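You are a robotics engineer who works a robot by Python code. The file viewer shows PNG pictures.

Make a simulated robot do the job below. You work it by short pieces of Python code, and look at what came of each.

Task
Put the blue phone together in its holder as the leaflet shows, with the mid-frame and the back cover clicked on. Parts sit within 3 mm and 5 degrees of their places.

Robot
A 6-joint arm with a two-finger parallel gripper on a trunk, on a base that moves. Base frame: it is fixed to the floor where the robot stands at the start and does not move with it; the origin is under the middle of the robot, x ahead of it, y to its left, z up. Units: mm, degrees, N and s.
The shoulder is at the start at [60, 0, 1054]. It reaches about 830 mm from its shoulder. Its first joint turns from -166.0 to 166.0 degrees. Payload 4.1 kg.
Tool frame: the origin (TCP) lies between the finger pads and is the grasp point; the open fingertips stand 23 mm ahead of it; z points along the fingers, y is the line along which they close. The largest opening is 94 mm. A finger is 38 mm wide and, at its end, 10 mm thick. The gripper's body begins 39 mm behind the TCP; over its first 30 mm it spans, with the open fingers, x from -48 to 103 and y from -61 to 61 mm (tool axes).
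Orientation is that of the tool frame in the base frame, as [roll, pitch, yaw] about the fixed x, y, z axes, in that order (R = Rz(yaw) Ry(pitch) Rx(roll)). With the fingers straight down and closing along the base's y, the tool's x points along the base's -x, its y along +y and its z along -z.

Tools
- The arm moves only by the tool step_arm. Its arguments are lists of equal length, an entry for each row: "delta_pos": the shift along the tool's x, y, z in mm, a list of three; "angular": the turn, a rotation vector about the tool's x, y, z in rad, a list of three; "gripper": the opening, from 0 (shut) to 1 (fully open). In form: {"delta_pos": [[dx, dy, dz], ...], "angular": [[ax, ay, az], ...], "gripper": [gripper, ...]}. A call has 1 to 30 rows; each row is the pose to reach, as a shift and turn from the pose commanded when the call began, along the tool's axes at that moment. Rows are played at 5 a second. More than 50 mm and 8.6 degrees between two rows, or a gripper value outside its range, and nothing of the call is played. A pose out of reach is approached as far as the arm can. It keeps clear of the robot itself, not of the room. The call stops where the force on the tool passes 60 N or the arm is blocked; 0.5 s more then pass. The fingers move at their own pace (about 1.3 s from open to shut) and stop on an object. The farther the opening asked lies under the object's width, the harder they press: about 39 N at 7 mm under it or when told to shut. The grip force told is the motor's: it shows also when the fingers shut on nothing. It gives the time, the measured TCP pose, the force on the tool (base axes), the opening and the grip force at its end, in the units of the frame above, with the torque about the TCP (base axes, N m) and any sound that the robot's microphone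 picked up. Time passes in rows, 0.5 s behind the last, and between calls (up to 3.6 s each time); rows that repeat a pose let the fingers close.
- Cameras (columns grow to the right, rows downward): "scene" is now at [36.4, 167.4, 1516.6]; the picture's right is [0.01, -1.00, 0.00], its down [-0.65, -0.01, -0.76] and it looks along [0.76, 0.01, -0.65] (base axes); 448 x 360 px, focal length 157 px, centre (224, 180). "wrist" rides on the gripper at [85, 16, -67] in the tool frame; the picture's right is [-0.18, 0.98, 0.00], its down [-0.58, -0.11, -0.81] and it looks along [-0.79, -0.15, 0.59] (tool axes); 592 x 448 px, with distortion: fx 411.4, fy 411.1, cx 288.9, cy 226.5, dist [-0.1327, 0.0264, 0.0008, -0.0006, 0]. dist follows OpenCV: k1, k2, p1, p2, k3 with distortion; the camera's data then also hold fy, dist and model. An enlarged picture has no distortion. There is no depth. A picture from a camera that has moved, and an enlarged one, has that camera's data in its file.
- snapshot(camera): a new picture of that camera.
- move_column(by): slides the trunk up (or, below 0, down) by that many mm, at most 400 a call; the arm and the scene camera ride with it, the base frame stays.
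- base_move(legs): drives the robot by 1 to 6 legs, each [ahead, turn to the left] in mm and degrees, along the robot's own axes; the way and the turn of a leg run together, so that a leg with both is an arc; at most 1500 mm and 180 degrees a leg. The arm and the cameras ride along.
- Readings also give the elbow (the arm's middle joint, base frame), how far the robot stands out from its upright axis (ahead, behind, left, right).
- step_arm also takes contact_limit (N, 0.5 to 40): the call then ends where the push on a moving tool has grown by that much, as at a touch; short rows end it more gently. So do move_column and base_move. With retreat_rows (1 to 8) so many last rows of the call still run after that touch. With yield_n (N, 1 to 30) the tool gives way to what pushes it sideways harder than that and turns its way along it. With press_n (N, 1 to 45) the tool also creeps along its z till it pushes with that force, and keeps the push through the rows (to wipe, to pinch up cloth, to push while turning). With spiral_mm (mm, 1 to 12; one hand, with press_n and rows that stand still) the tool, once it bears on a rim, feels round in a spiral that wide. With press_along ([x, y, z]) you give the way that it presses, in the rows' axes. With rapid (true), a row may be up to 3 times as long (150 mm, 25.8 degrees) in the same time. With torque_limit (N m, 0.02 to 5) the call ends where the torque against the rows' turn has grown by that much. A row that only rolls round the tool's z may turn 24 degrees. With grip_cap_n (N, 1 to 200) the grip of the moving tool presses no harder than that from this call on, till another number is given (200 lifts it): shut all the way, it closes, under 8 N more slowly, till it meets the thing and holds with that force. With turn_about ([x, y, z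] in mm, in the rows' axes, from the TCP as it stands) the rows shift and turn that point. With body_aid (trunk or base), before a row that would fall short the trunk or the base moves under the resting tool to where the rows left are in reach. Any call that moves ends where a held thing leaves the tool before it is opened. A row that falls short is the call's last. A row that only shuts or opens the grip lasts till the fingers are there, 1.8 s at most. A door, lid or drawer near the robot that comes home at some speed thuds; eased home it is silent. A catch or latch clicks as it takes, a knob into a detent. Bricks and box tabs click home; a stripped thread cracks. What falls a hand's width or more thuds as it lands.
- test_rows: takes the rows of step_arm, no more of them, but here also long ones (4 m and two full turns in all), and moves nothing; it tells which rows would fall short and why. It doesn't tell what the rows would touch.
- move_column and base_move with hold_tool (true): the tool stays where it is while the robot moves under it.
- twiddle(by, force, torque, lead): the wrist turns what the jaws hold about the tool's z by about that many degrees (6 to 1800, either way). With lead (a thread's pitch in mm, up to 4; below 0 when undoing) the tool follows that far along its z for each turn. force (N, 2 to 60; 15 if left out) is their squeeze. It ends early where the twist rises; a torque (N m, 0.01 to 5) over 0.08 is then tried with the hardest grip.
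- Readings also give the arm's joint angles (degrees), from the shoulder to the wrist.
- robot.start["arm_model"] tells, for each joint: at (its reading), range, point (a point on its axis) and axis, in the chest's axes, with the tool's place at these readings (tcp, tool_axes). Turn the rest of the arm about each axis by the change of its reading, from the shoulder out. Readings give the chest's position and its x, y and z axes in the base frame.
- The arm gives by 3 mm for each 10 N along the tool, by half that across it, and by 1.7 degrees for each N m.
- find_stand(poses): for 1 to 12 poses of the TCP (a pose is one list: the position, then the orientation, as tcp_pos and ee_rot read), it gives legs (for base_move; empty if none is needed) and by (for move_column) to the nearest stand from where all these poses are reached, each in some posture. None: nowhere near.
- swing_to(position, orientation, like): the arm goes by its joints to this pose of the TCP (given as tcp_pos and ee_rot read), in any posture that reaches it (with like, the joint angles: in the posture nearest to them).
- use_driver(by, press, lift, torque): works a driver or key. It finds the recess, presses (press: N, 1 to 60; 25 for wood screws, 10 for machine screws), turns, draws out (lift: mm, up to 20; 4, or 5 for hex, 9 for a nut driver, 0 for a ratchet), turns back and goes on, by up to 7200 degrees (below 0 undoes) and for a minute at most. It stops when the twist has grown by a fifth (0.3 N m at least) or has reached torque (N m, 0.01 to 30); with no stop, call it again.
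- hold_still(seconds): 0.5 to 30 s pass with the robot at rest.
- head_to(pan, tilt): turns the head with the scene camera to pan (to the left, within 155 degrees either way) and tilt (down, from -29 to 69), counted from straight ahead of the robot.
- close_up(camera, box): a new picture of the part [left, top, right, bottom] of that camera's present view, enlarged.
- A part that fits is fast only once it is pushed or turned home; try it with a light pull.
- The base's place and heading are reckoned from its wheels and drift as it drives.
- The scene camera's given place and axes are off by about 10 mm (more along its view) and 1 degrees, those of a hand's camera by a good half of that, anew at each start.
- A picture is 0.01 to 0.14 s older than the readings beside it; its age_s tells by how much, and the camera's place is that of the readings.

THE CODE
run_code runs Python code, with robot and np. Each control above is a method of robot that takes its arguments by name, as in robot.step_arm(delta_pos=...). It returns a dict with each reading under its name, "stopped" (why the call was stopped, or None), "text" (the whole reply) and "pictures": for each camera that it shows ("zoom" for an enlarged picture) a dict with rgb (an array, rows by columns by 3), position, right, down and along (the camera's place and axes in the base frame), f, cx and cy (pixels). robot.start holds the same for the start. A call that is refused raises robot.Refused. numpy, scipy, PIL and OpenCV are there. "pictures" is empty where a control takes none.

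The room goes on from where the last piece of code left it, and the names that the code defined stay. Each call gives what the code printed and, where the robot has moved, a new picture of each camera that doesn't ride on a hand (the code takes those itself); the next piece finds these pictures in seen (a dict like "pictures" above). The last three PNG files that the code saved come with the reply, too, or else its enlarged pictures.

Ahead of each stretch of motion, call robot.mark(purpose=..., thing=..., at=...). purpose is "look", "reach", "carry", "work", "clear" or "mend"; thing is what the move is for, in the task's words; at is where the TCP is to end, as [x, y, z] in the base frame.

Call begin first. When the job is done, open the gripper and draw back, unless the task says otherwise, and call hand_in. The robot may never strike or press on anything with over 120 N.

Request:
begin()

```text
The code runs in /workdir/runs/start0.
t: 0.0
tcp_pos: [249.2, -196.0, 1162.6]
ee_rot: [-180.0, 0.0, 179.9]
contact_force: [0.4, -0.3, 0.0]
torque: [0.02, 0.01, 0.03]
grip_width: 94.4
grip_force: 0.1
joint angles: [46.2, -18.6, 0.0, 118.3, 0.0, 80.3, -46.1]
elbow: [15.4, 46.7, 1363.5]
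trunk travel left (down, up): [-484.0, 106.0]
robot x, y, heading: [1.7, 2.8, -0.1]
stands out: [302.0, 255.0, 277.0, 268.0]
chest position: [0.2, -0.1, 1053.0]
chest axes: [[1.0, 0.0, 0.0], [0.0, 1.0, 0.0], [0.0, 0.0, 1.0]]
head pan, tilt: [0.6, 40.2]
at 0 s; pictures: scene
```

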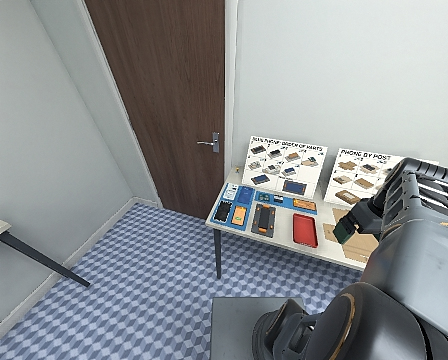

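```python
from PIL import Image
import cv2
print(robot.start.keys())
print(robot.start['arm_model'])
print({k:v for k,v in robot.start['pictures']['scene'].items() if k!='rgb'})
r=robot.close_up(camera='scene',box=[238,128,334,204])
print(r['text']); z1=r['pictures']['zoom']
print({k:v for k,v in z1.items() if k!='rgb'}, z1['rgb'].shape)
r=robot.close_up(camera='scene',box=[205,172,325,256]); z2=r['pictures']['zoom']
r=robot.close_up(camera='scene',box=[320,140,440,280]); z3=r['pictures']['zoom']
```

```text
dict_keys(['stopped', 'text', 't', 'tcp_pos', 'ee_rot', 'contact_force', 'torque', 'grip_width', 'grip_force', 'joint angles', 'elbow', 'trunk travel left (down, up)', 'robot x, y, heading', 'stands out', 'chest position', 'chest axes', 'head pan, tilt', 'pictures', 'arm_model'])
{'at': [46.16, -18.56, 0.0, 118.29, -0.02, 80.26, -46.09], 'range': [[-164.0, 164.0], [-84.0, 118.0], [0.0, 0.0], [2.0, 147.0], [-164.0, 164.0], [-115.0, 115.0], [-172.0, 172.0]], 'point': [[60.0, 0.0, -160.8], [60.0, 0.0, 0.1], [39.4, 21.5, 88.8], [15.0, 46.8, 307.5], [92.8, -34.2, 325.0], [249.2, -197.0, 286.3], [249.2, -197.1, 216.3]], 'axis': [[0.0, 0.0, -1.0], [0.7213, 0.6926, 0.0], [0.0, 0.0, 0.0], [0.7213, 0.6926, 0.0], [0.6826, -0.7109, -0.1691], [0.7213, 0.6926, -0.0003], [-0.0002, -0.0002, -1.0]], 'slides': [False, False, False, False, False, False, False], 'tcp': [249.2, -197.1, 109.3], 'tool_axes': [[-1.0, 0.0012, 0.0002], [0.0012, 1.0, -0.0002], [-0.0002, -0.0002, -1.0]]}
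{'position': array([  36.4,  167.4, 1516.6]), 'right': array([ 0.0103, -0.9999,  0.    ]), 'down': array([-0.6454, -0.0067, -0.7638]), 'along': array([ 0.7638,  0.0078, -0.6454]), 'f': 156.9, 'cx': 224.0, 'cy': 180.0, 'age_s': 0.024}
4.67 times; it has an f, cx and cy of its own
{'position': array([  36.4,  167.4, 1516.6]), 'right': array([ 0.0103, -0.9999,  0.    ]), 'down': array([-0.6454, -0.0067, -0.7638]), 'along': array([ 0.7638,  0.0078, -0.6454]), 'f': 732.2, 'cx': -65.3, 'cy': 245.3, 'age_s': 0.024} (360, 448, 3)
at 0 s; pictures: 002_zoom.png, 003_zoom.png, 004_zoom.png
```

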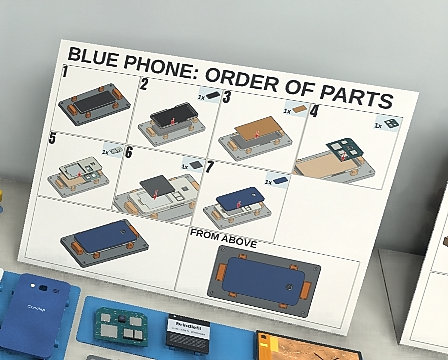

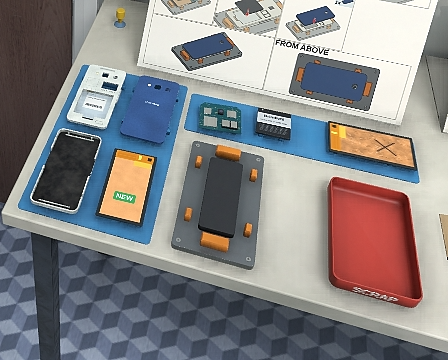

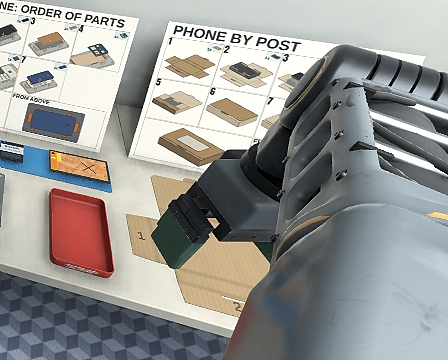

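```python
def zoom(cam,box,name=None,scale=2):
    r=robot.close_up(camera=cam,box=box); z=r['pictures']['zoom']
    if name:
        im=Image.fromarray(z['rgb']); im=im.resize((int(im.width*scale),int(im.height*scale)),Image.LANCZOS); im.save(name)
    return z
za=zoom('scene',[244,138,294,178],'a.png',2.5)
zb=zoom('scene',[280,142,330,182],'b.png',2.5)
zc=zoom('scene',[244,160,319,220],'c.png',2.5)
```

```text
at 0 s; pictures: a.png, b.png, c.png
```

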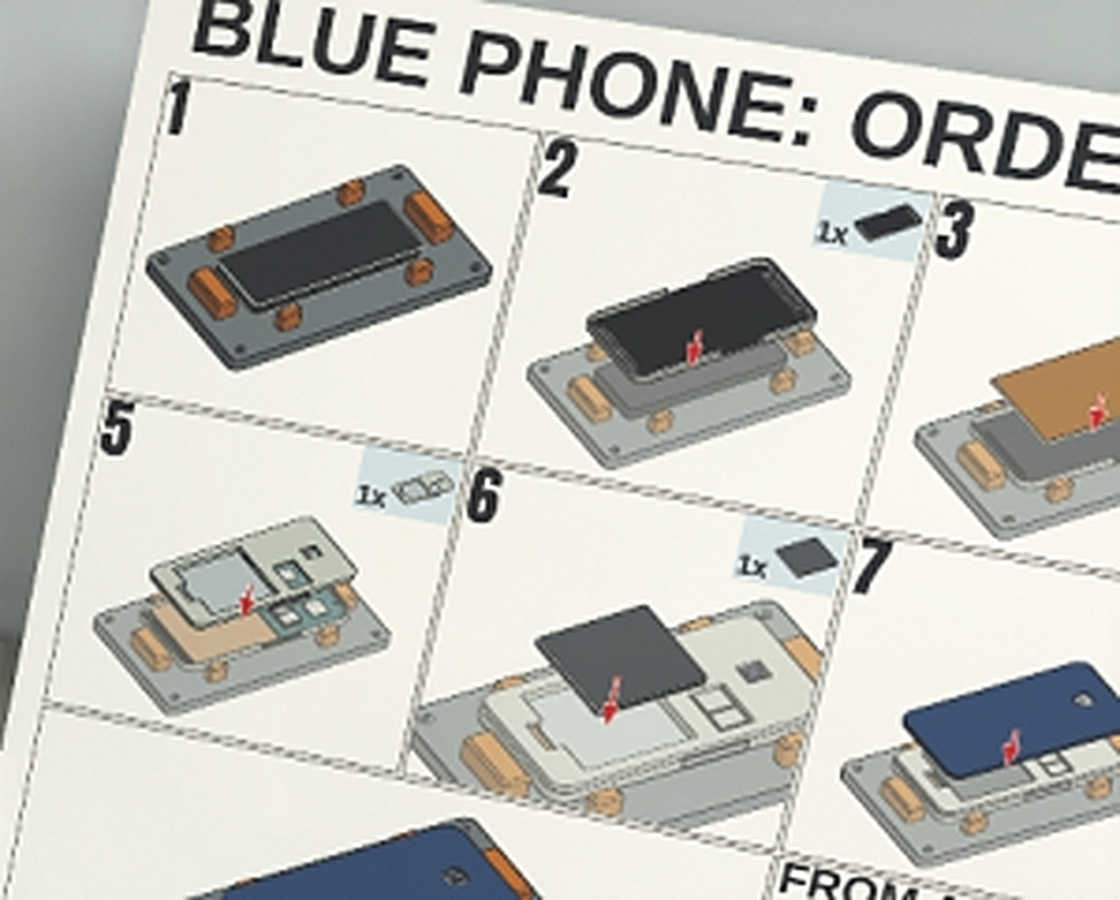

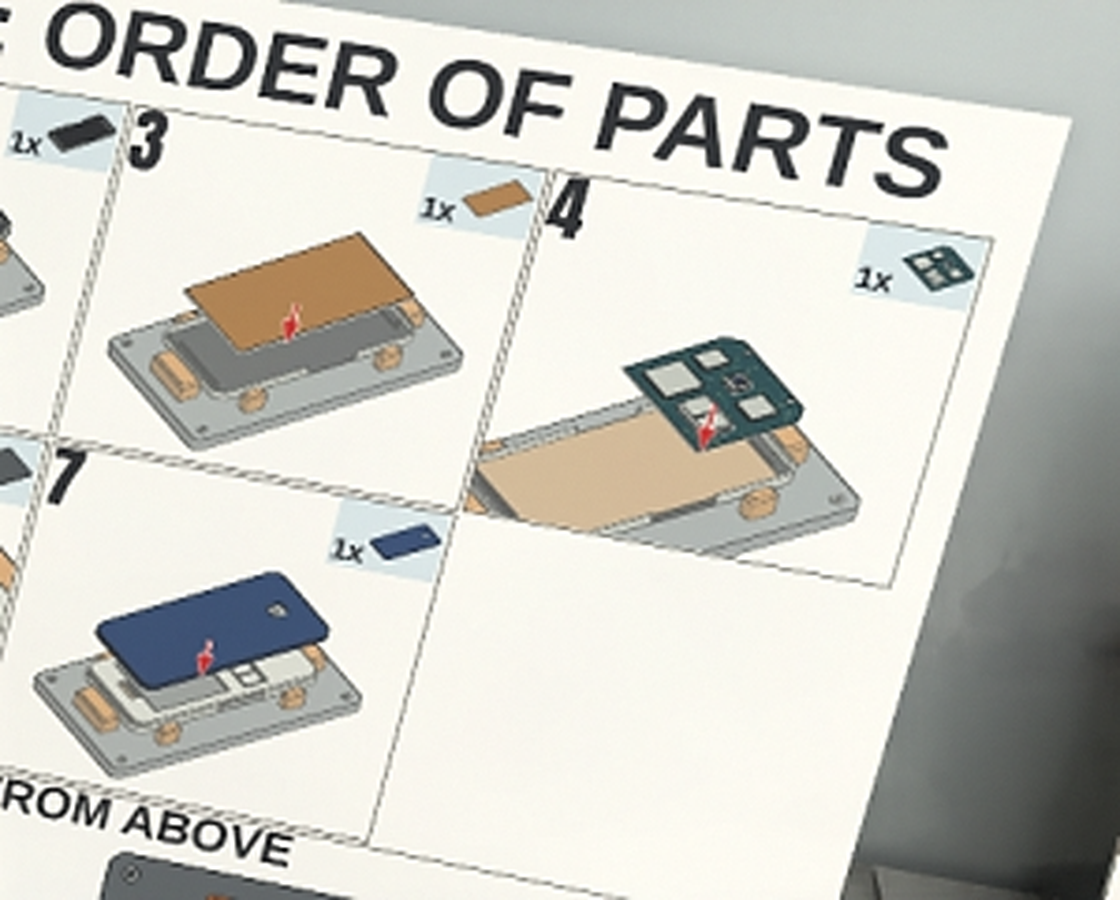

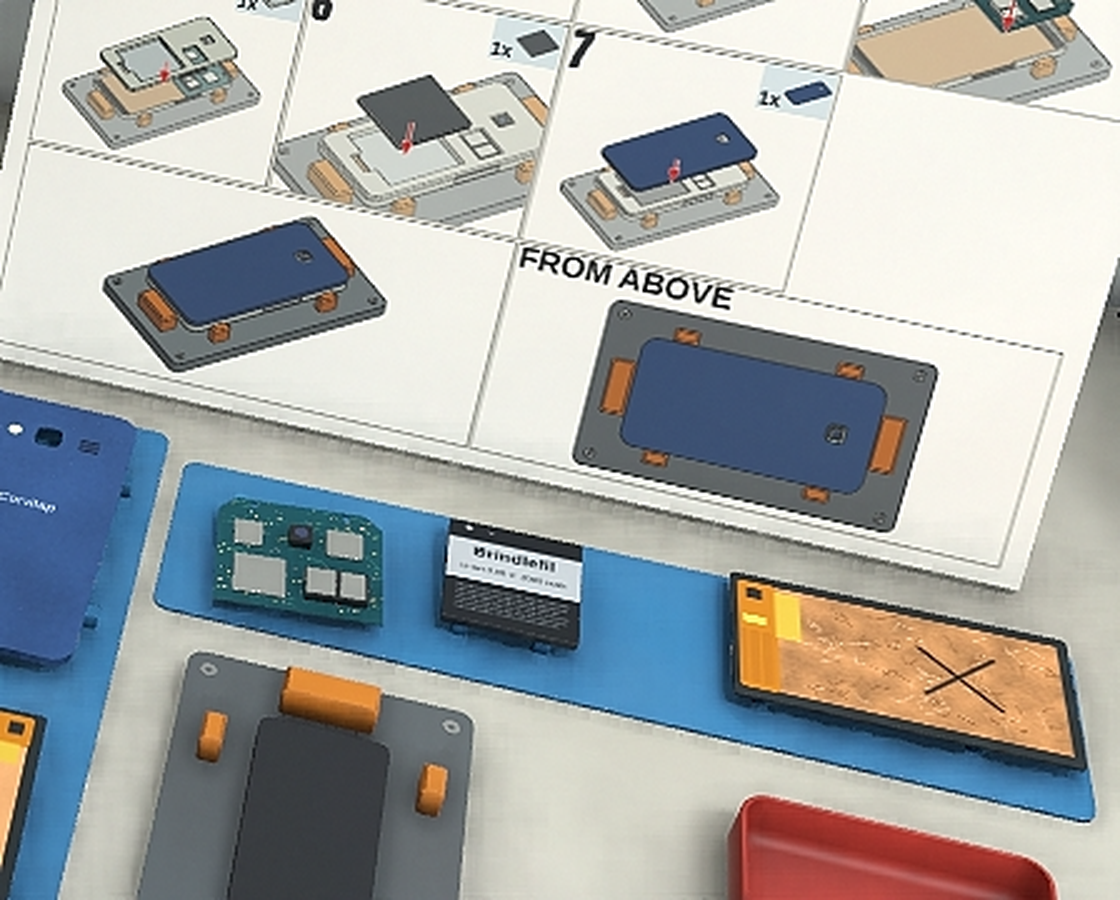

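```python
za=zoom('scene',[212,178,262,218],'a.png',2.5)
zb=zoom('scene',[206,194,256,234],'b.png',2.5)
zc=zoom('scene',[238,198,290,244],'c.png',2.5)
w=robot.snapshot(camera='wrist')['pictures']['wrist']
print({k:v for k,v in w.items() if k!='rgb'})
```

```text
{'position': array([ 162.8, -181.9, 1230.3]), 'right': array([ 0.1851,  0.9827, -0.0015]), 'down': array([ 0.5818, -0.1084,  0.8061]), 'along': array([ 0.792 , -0.1501, -0.5917]), 'f': 411.4, 'cx': 288.9, 'cy': 226.5, 'fy': 411.1, 'dist': array([-0.1327,  0.0264,  0.0008, -0.0006,  0.    ]), 'model': 'radial', 'age_s': 0.044}
at 0 s; pictures: a.png, b.png, c.png
```

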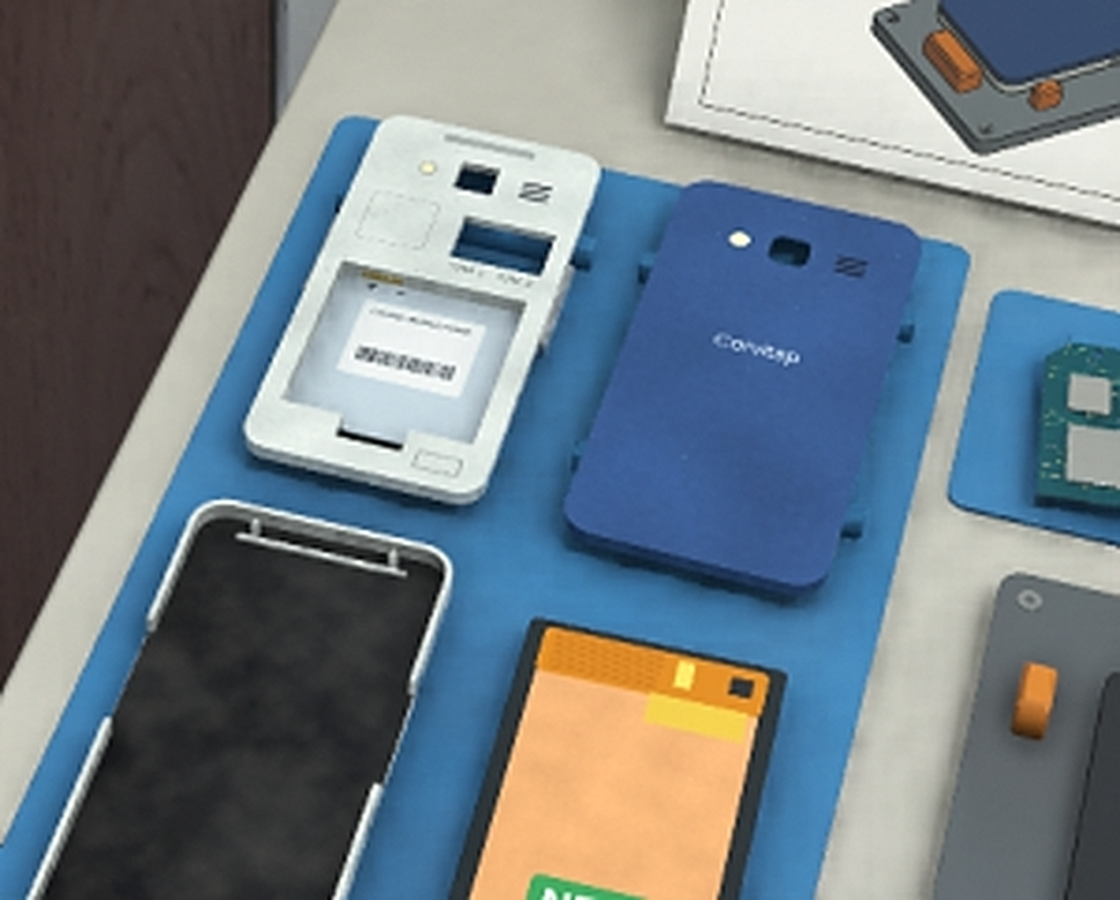

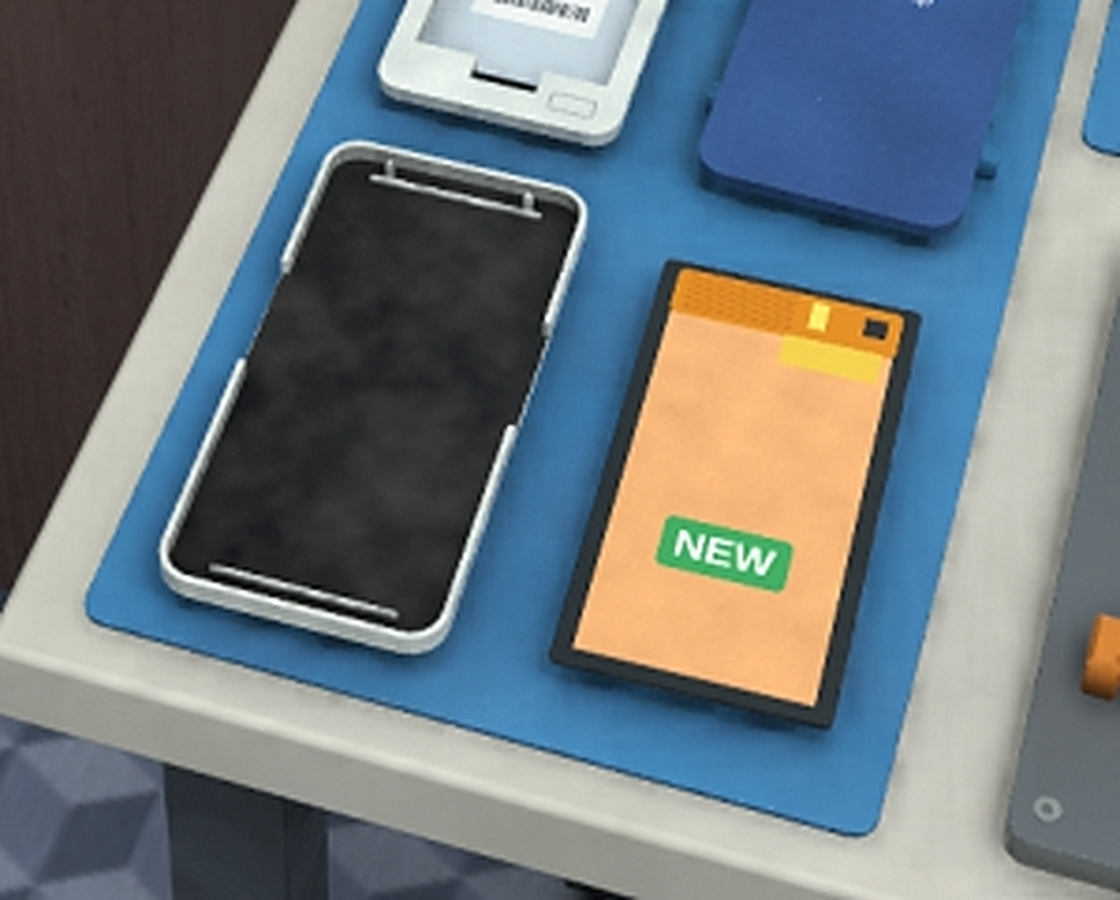

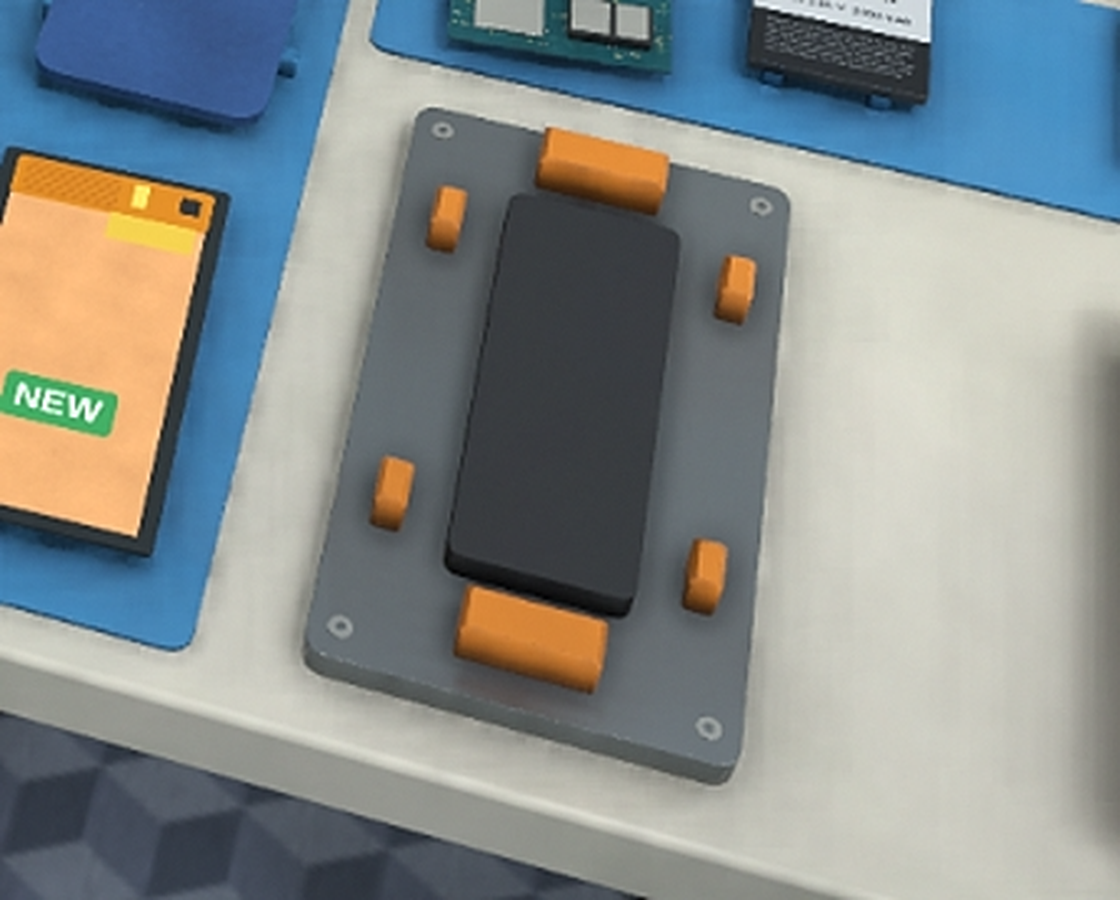

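```python
def save(p,name,scale=2):
    im=Image.fromarray(p['rgb'] if isinstance(p,dict) else p); im=im.resize((int(im.width*scale),int(im.height*scale)),Image.LANCZOS); im.save(name)
w0=w
save(w,'w.png')
S0=dict(mid=za,front=zb,holder=zc,all=z2)
```

```text
at 0 s; pictures: w.png
```

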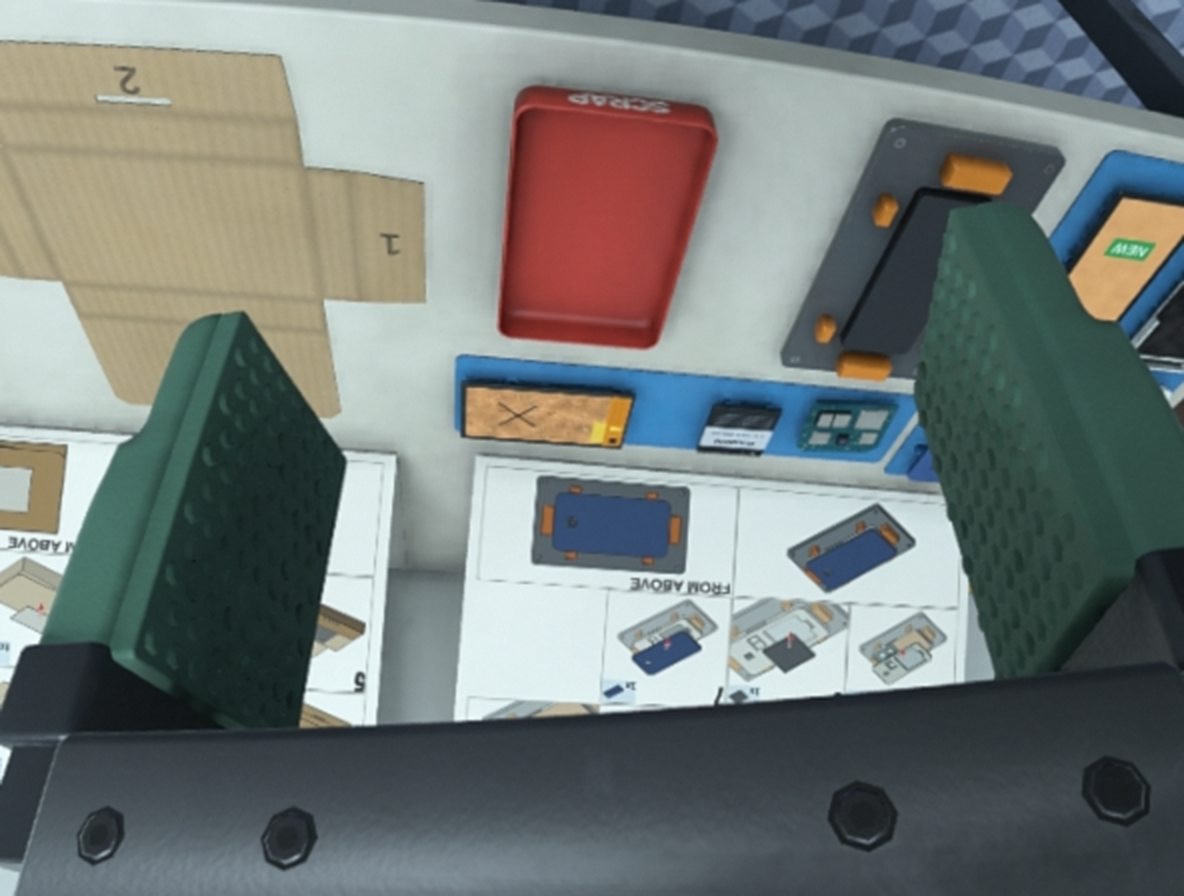

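```python
from scipy.spatial.transform import Rotation as Rot
from scipy.optimize import least_squares
np.set_printoptions(precision=2,suppress=True,linewidth=160)
def camR(p):
    M=np.array([p['right'],p['down'],p['along']],float).T
    U,_,Vt=np.linalg.svd(M); return U@Vt
def Kof(p): return np.array([[p['f'],0,p['cx']],[0,p.get('fy',p['f']),p['cy']],[0,0,1.]])
def ray(p,u,v):
    if 'dist' in p:
        x,y=cv2.undistortPoints(np.array([[[u,v]]],float),Kof(p),np.array(p['dist']))[0,0]
    else: x,y=(u-p['cx'])/p['f'],(v-p['cy'])/p.get('fy',p['f'])
    d=camR(p)@np.array([x,y,1.]); return np.array(p['position'],float),d/np.linalg.norm(d)
def onz(p,u,v,z):
    o,d=ray(p,u,v); return o+d*(z-o[2])/d[2]
def proj(p,P):
    P=np.atleast_2d(P).astype(float); Q=(P-p['position'])@camR(p)
    x,y=Q[:,0]/Q[:,2],Q[:,1]/Q[:,2]
    if 'dist' in p:
        k1,k2,p1,p2,k3=p['dist']; r2=x*x+y*y; k=1+k1*r2+k2*r2*r2+k3*r2**3
        x,y=x*k+2*p1*x*y+p2*(r2+2*x*x), y*k+p1*(r2+2*y*y)+2*p2*x*y
    return np.c_[x*p['f']+p['cx'],y*p.get('fy',p['f'])+p['cy']]
def tri(obs):
    A=np.zeros((3,3));b=np.zeros(3);rs=[]
    for p,u,v in obs:
        o,d=ray(p,u,v);M=np.eye(3)-np.outer(d,d);A+=M;b+=M@o;rs.append((o,M))
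    X=np.linalg.solve(A,b); return X,[round(float(np.linalg.norm(M@(X-o))),1) for o,M in rs]
h=S0['holder']
for a,b in [((709,727),(900,142)),((340,626),(1047,167)),((761,206),(795,358))]:
    print(tri([(h,a[0]/2.5,a[1]/2.5),(w0,b[0]/2,b[1]/2)]))
print(tri([(z2,385,148),(w0,517/2,414/2)]))
print(tri([(z2,124,197),(w0,1130/2,249/2)]))
wz1=zoom('wrist',[380,40,592,200],'a.png')
wz2=zoom('wrist',[330,170,480,250],'b.png')
wz3=zoom('wrist',[230,225,490,360],'c.png')
print(wz1['rgb'].shape,{k:v for k,v in wz1.items() if k!='rgb'})
```

```text
(array([438.74, -54.52, 836.07]), [0.2, 0.2])
(array([463.97,  31.93, 839.17]), [0.7, 0.7])
(array([ 607.74, -108.56,  831.47]), [3.1, 3.1])
(array([ 649.01, -320.94,  815.5 ]), [5.9, 5.9])
(array([527.75,  98.76, 844.51]), [1.9, 1.9])
(450, 592, 3) {'position': array([ 162.8, -181.9, 1230.3]), 'right': array([ 0.19,  0.98, -0.  ]), 'down': array([ 0.58, -0.11,  0.81]), 'along': array([ 0.79, -0.15, -0.59]), 'f': 989.4, 'cx': -221.0, 'cy': 507.8, 'age_s': 0.044}
at 0 s; pictures: a.png, b.png, c.png
```

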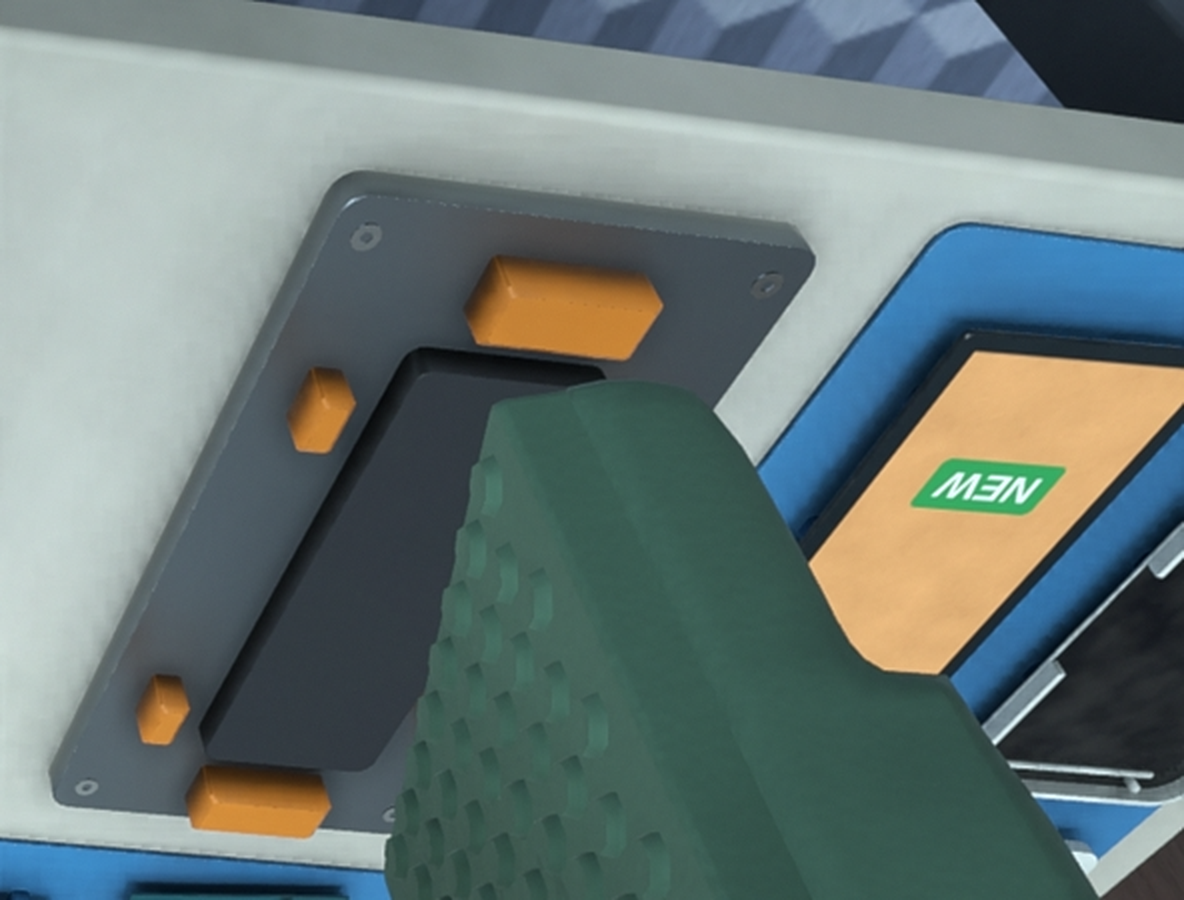

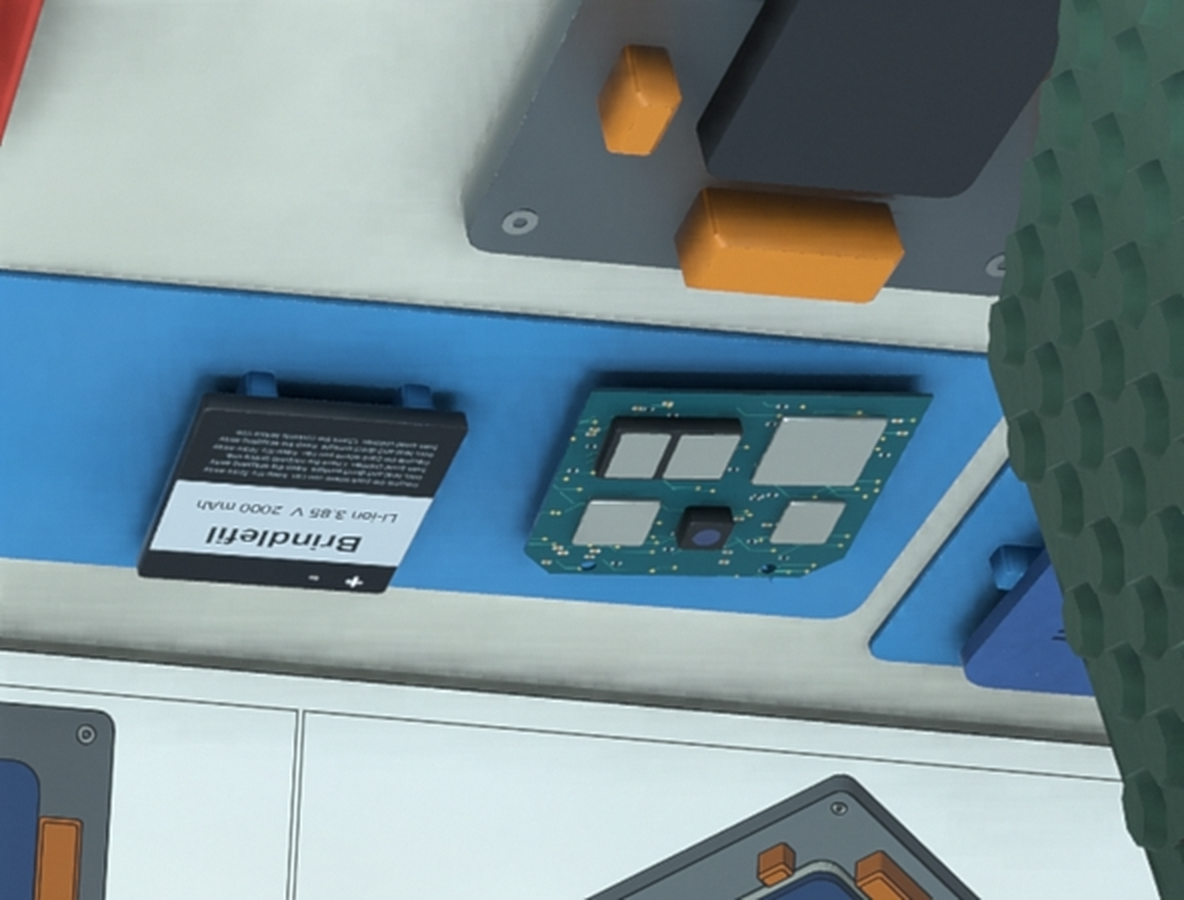

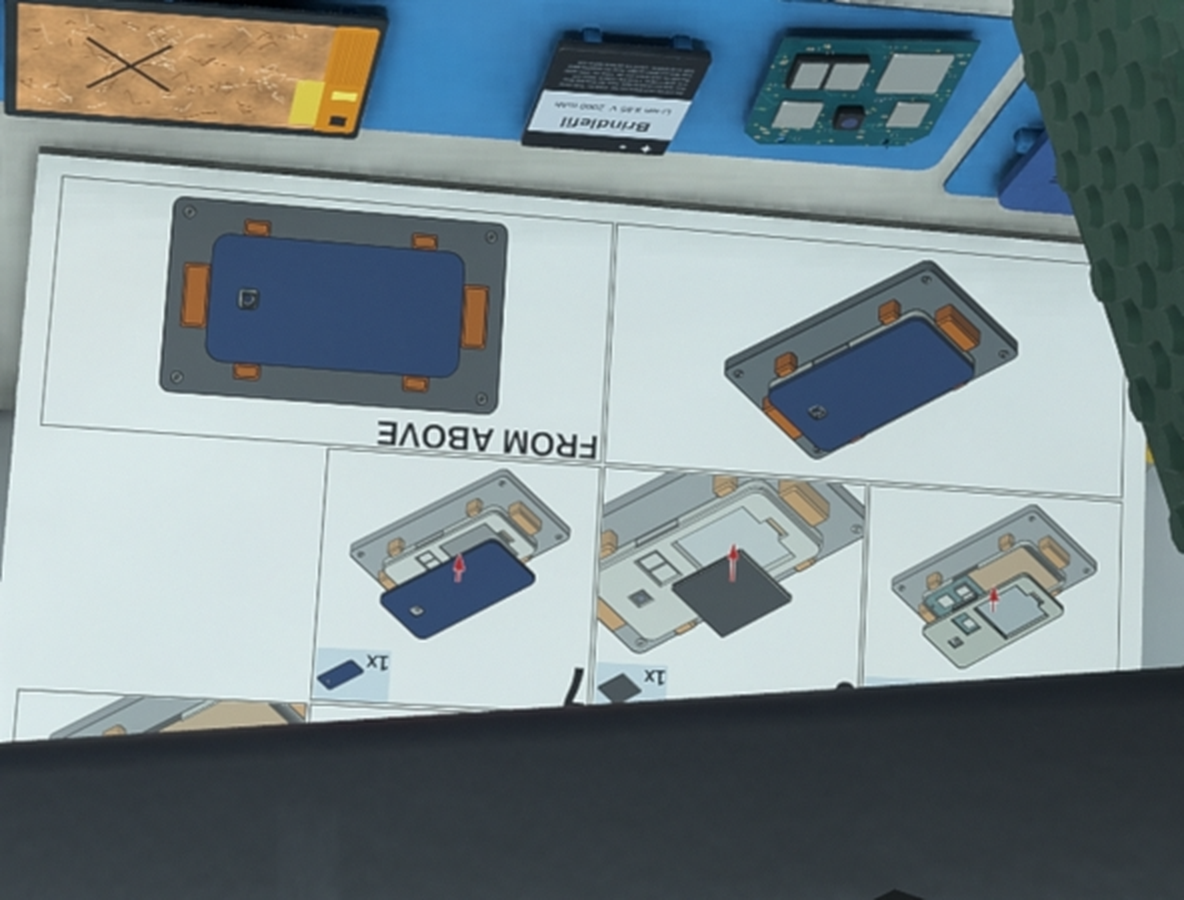

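```python
def ortho(p,z,c,half,res=4,yaw=0,name=None,grid=10):
    # picture: up = local +x, left = local +y
    hx,hy=half; H=int(2*hx*res);W=int(2*hy*res)
    a=hx-(np.arange(H)+.5)/res; b=hy-(np.arange(W)+.5)/res
    A,B=np.meshgrid(a,b,indexing='ij'); cs,sn=np.cos(np.radians(yaw)),np.sin(np.radians(yaw))
    P=np.c_[(c[0]+cs*A-sn*B).ravel(),(c[1]+sn*A+cs*B).ravel(),np.full(A.size,z)]
    uv=proj(p,P).reshape(H,W,2).astype(np.float32)-0.5
    im=cv2.remap(p['rgb'],uv[...,0],uv[...,1],cv2.INTER_CUBIC)
    if name:
        o=im.copy()
        if grid:
            ov=o.copy()
            for t in np.arange(-(hx//grid)*grid,hx,grid):
                r=int((hx-t)*res); cv2.line(ov,(0,r),(W,r),(255,0,255) if t==0 else (255,255,0),1); cv2.putText(o,'%d'%t,(2,r-2),0,.4,(255,0,0),1); cv2.putText(ov,'%d'%t,(2,r-2),0,.4,(255,0,0),1)
            for t in np.arange(-(hy//grid)*grid,hy,grid):
                q=int((hy-t)*res); cv2.line(ov,(q,0),(q,H),(255,0,255) if t==0 else (255,255,0),1); cv2.putText(o,'%d'%t,(q+2,12),0,.4,(255,0,0),1); cv2.putText(ov,'%d'%t,(q+2,12),0,.4,(255,0,0),1)
            o=cv2.addWeighted(o,.7,ov,.3,0)
        Image.fromarray(o).save(name)
    return im
ortho(z2,836,(600,0),(200,300),2,0,'a.png',50);
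```

```text
at 0 s; pictures: a.png
```

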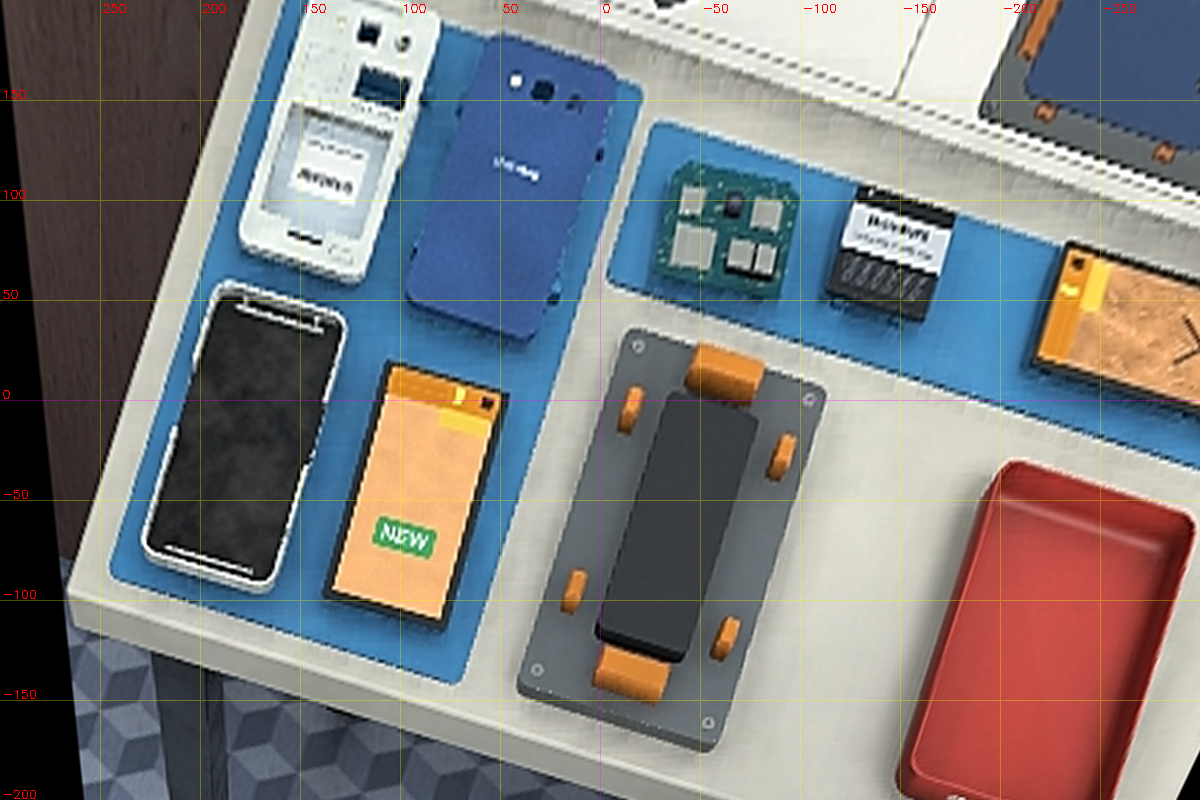

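```python
pts=dict(front=(581,178),disp=(552,92),mid=(735,130),cover=(706,44),board=(685,-63),batt=(673,-145),holder=(530,-36))
poses=[[x+15,y,z,180,0,163] for (x,y) in list(pts.values())[2:] for z in (850,930)]+[[581,178,850,180,0,163],[470,-20,850,180,0,163]]
r=robot.find_stand(poses=poses); print(r)
sc=robot.start['pictures']['scene']
print(onz(sc,213,297,250),onz(sc,213,297,300),onz(sc,218,278,0))
zoom('scene',[190,240,340,360],'a.png');
```

```text
{'stopped': None, 'text': 'legs: [[0.0, 26.6], [167.7, 0.0], [0.0, -26.6]]\nby: 0.0', 'legs': [[0.0, 26.6], [167.7, 0.0], [0.0, -26.6]], 'by': 0.0, 'pictures': {}}
[330.17 243.46 250.  ] [318.57 240.46 300.  ] [523.17 224.02   0.  ]
at 0 s; pictures: scene, a.png
```

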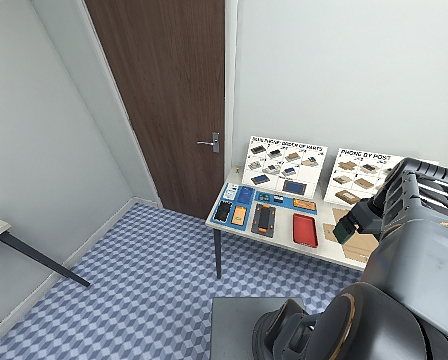

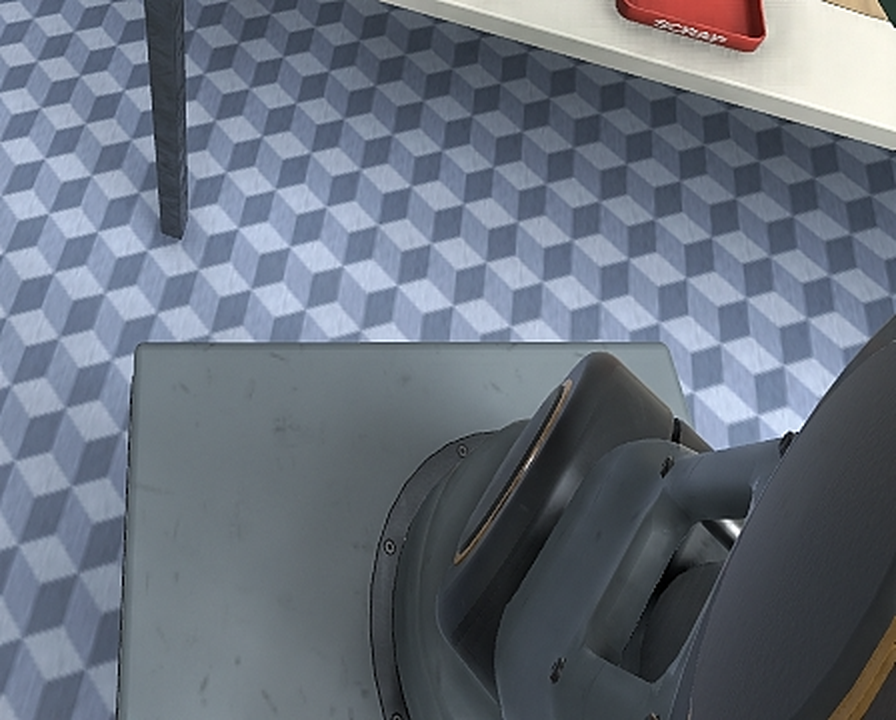

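```python
fz1=zoom('wrist',[70,140,210,246],'a.png')
fz2=zoom('wrist',[420,90,570,210],'b.png')
st0=robot.start
def Rof(r): return Rot.from_euler('xyz',r['ee_rot'],degrees=True).as_matrix()
def totool(p,r):
    R=Rof(r);t=np.array(r['tcp_pos']); q=dict(p)
    q['position']=R.T@(p['position']-t)
    for k in('right','down','along'): q[k]=R.T@p[k]
    return q
wt=totool(w0,st0)
with np.printoptions(precision=4): print({k:v for k,v in wt.items() if k!='rgb'})
def onplane(p,u,v,ax,val):
    o,d=ray(p,u,v); return o+d*(val-o[ax])/d[ax]
for uv in [(243,313),(346,457),(135,655)]: print(onplane(wt,uv[0]/2,uv[1]/2,1,-47.2))
for uv in [(951,210),(915,380),(1113,590)]: print(onplane(wt,uv[0]/2,uv[1]/2,1,47.2))
```

```text
{'position': array([ 86.4245,  13.9492, -67.7   ]), 'right': array([-0.1834,  0.983 ,  0.0015]), 'down': array([-0.582 , -0.1074, -0.8061]), 'along': array([-0.7923, -0.1487,  0.5917]), 'f': 411.4, 'cx': 288.9, 'cy': 226.5, 'fy': 411.1, 'dist': array([-0.1327,  0.0264,  0.0008, -0.0006,  0.    ]), 'model': 'radial', 'age_s': 0.044}
[ 16.97 -47.2   15.15]
[-19.47 -47.2   16.03]
[ 16.24 -47.2  -35.6 ]
[19.84 47.2  12.34]
[-12.61  47.2   13.08]
[ 20.28  47.2  -38.59]
at 0 s; pictures: a.png, b.png
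```

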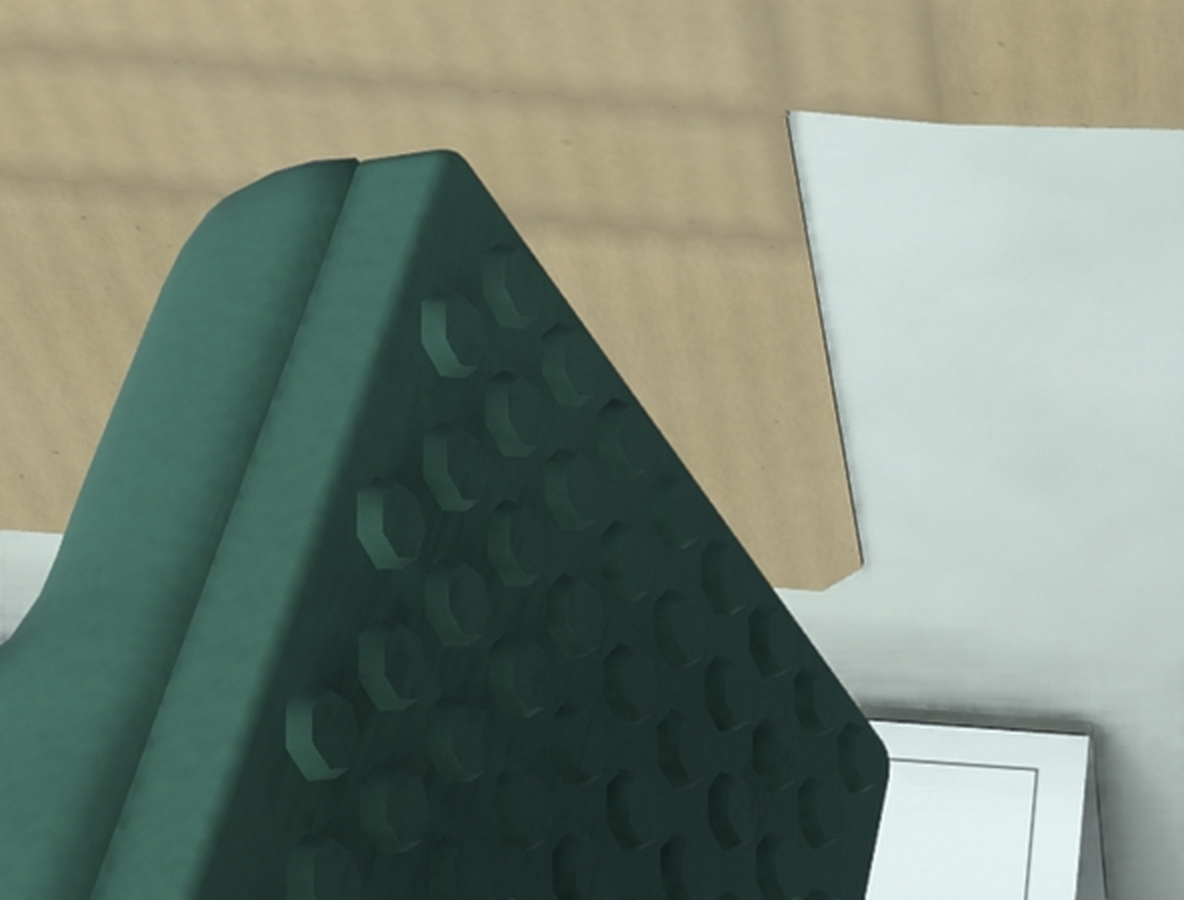

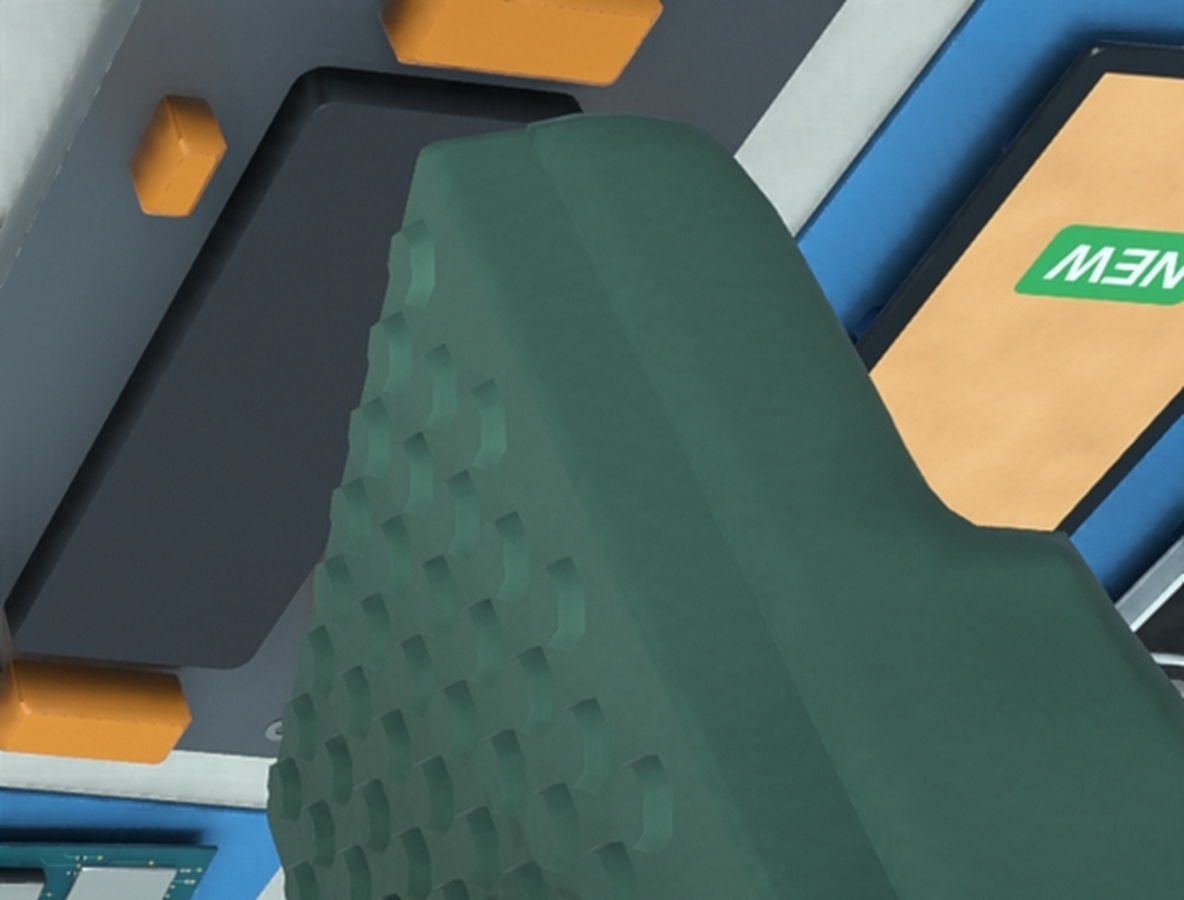

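```python
robot.mark(purpose='reach',thing='front frame of the blue phone',at=[364,-196,1163])
r=robot.base_move(legs=[[115,0]])
print(r['text']); st1=r
print(r['pictures'].keys())
w1=robot.snapshot(camera='wrist')['pictures']['wrist']; save(w1,'w.png')
with np.printoptions(precision=4):
    print({k:v for k,v in w1.items() if k!='rgb'})
    print({k:v for k,v in totool(w1,r).items() if k!='rgb'})
```

```text
t: 1.4
tcp_pos: [367.7, -197.3, 1161.6]
ee_rot: [-180.0, 0.0, 179.8]
contact_force: [0.8, 0.2, -0.6]
torque: [-0.01, 0.03, 0.03]
grip_width: 94.4
grip_force: 0.1
joint angles: [46.2, -18.6, 0.0, 118.3, 0.0, 80.3, -46.1]
elbow: [130.5, 49.6, 1362.1]
trunk travel left (down, up): [-484.0, 106.0]
robot x, y, heading: [115.8, 0.9, 0.1]
stands out: [303.0, 255.0, 277.0, 268.0]
chest position: [117.8, 1.1, 1054.2]
chest axes: [[1.0, -0.0016, -0.0006], [0.0016, 1.0, 0.0], [0.0006, 0.0, 1.0]]
head pan, tilt: [0.6, 40.2]
dict_keys([])
{'position': array([ 281.9, -180.9, 1229.5]), 'right': array([ 0.1878,  0.9822, -0.0014]), 'down': array([ 0.5815, -0.11  ,  0.8061]), 'along': array([ 0.7916, -0.1522, -0.5918]), 'f': 411.4, 'cx': 288.9, 'cy': 226.5, 'fy': 411.1, 'dist': array([-0.1327,  0.0264,  0.0008, -0.0006,  0.    ]), 'model': 'radial', 'age_s': 0.038}
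{'position': array([ 85.8567,  16.1004, -67.9   ]), 'right': array([-0.1844,  0.9828,  0.0014]), 'down': array([-0.5819, -0.108 , -0.8061]), 'along': array([-0.7921, -0.1494,  0.5918]), 'f': 411.4, 'cx': 288.9, 'cy': 226.5, 'fy': 411.1, 'dist': array([-0.1327,  0.0264,  0.0008, -0.0006,  0.    ]), 'model': 'radial', 'age_s': 0.038}
at 1 s; pictures: scene, w.png
```

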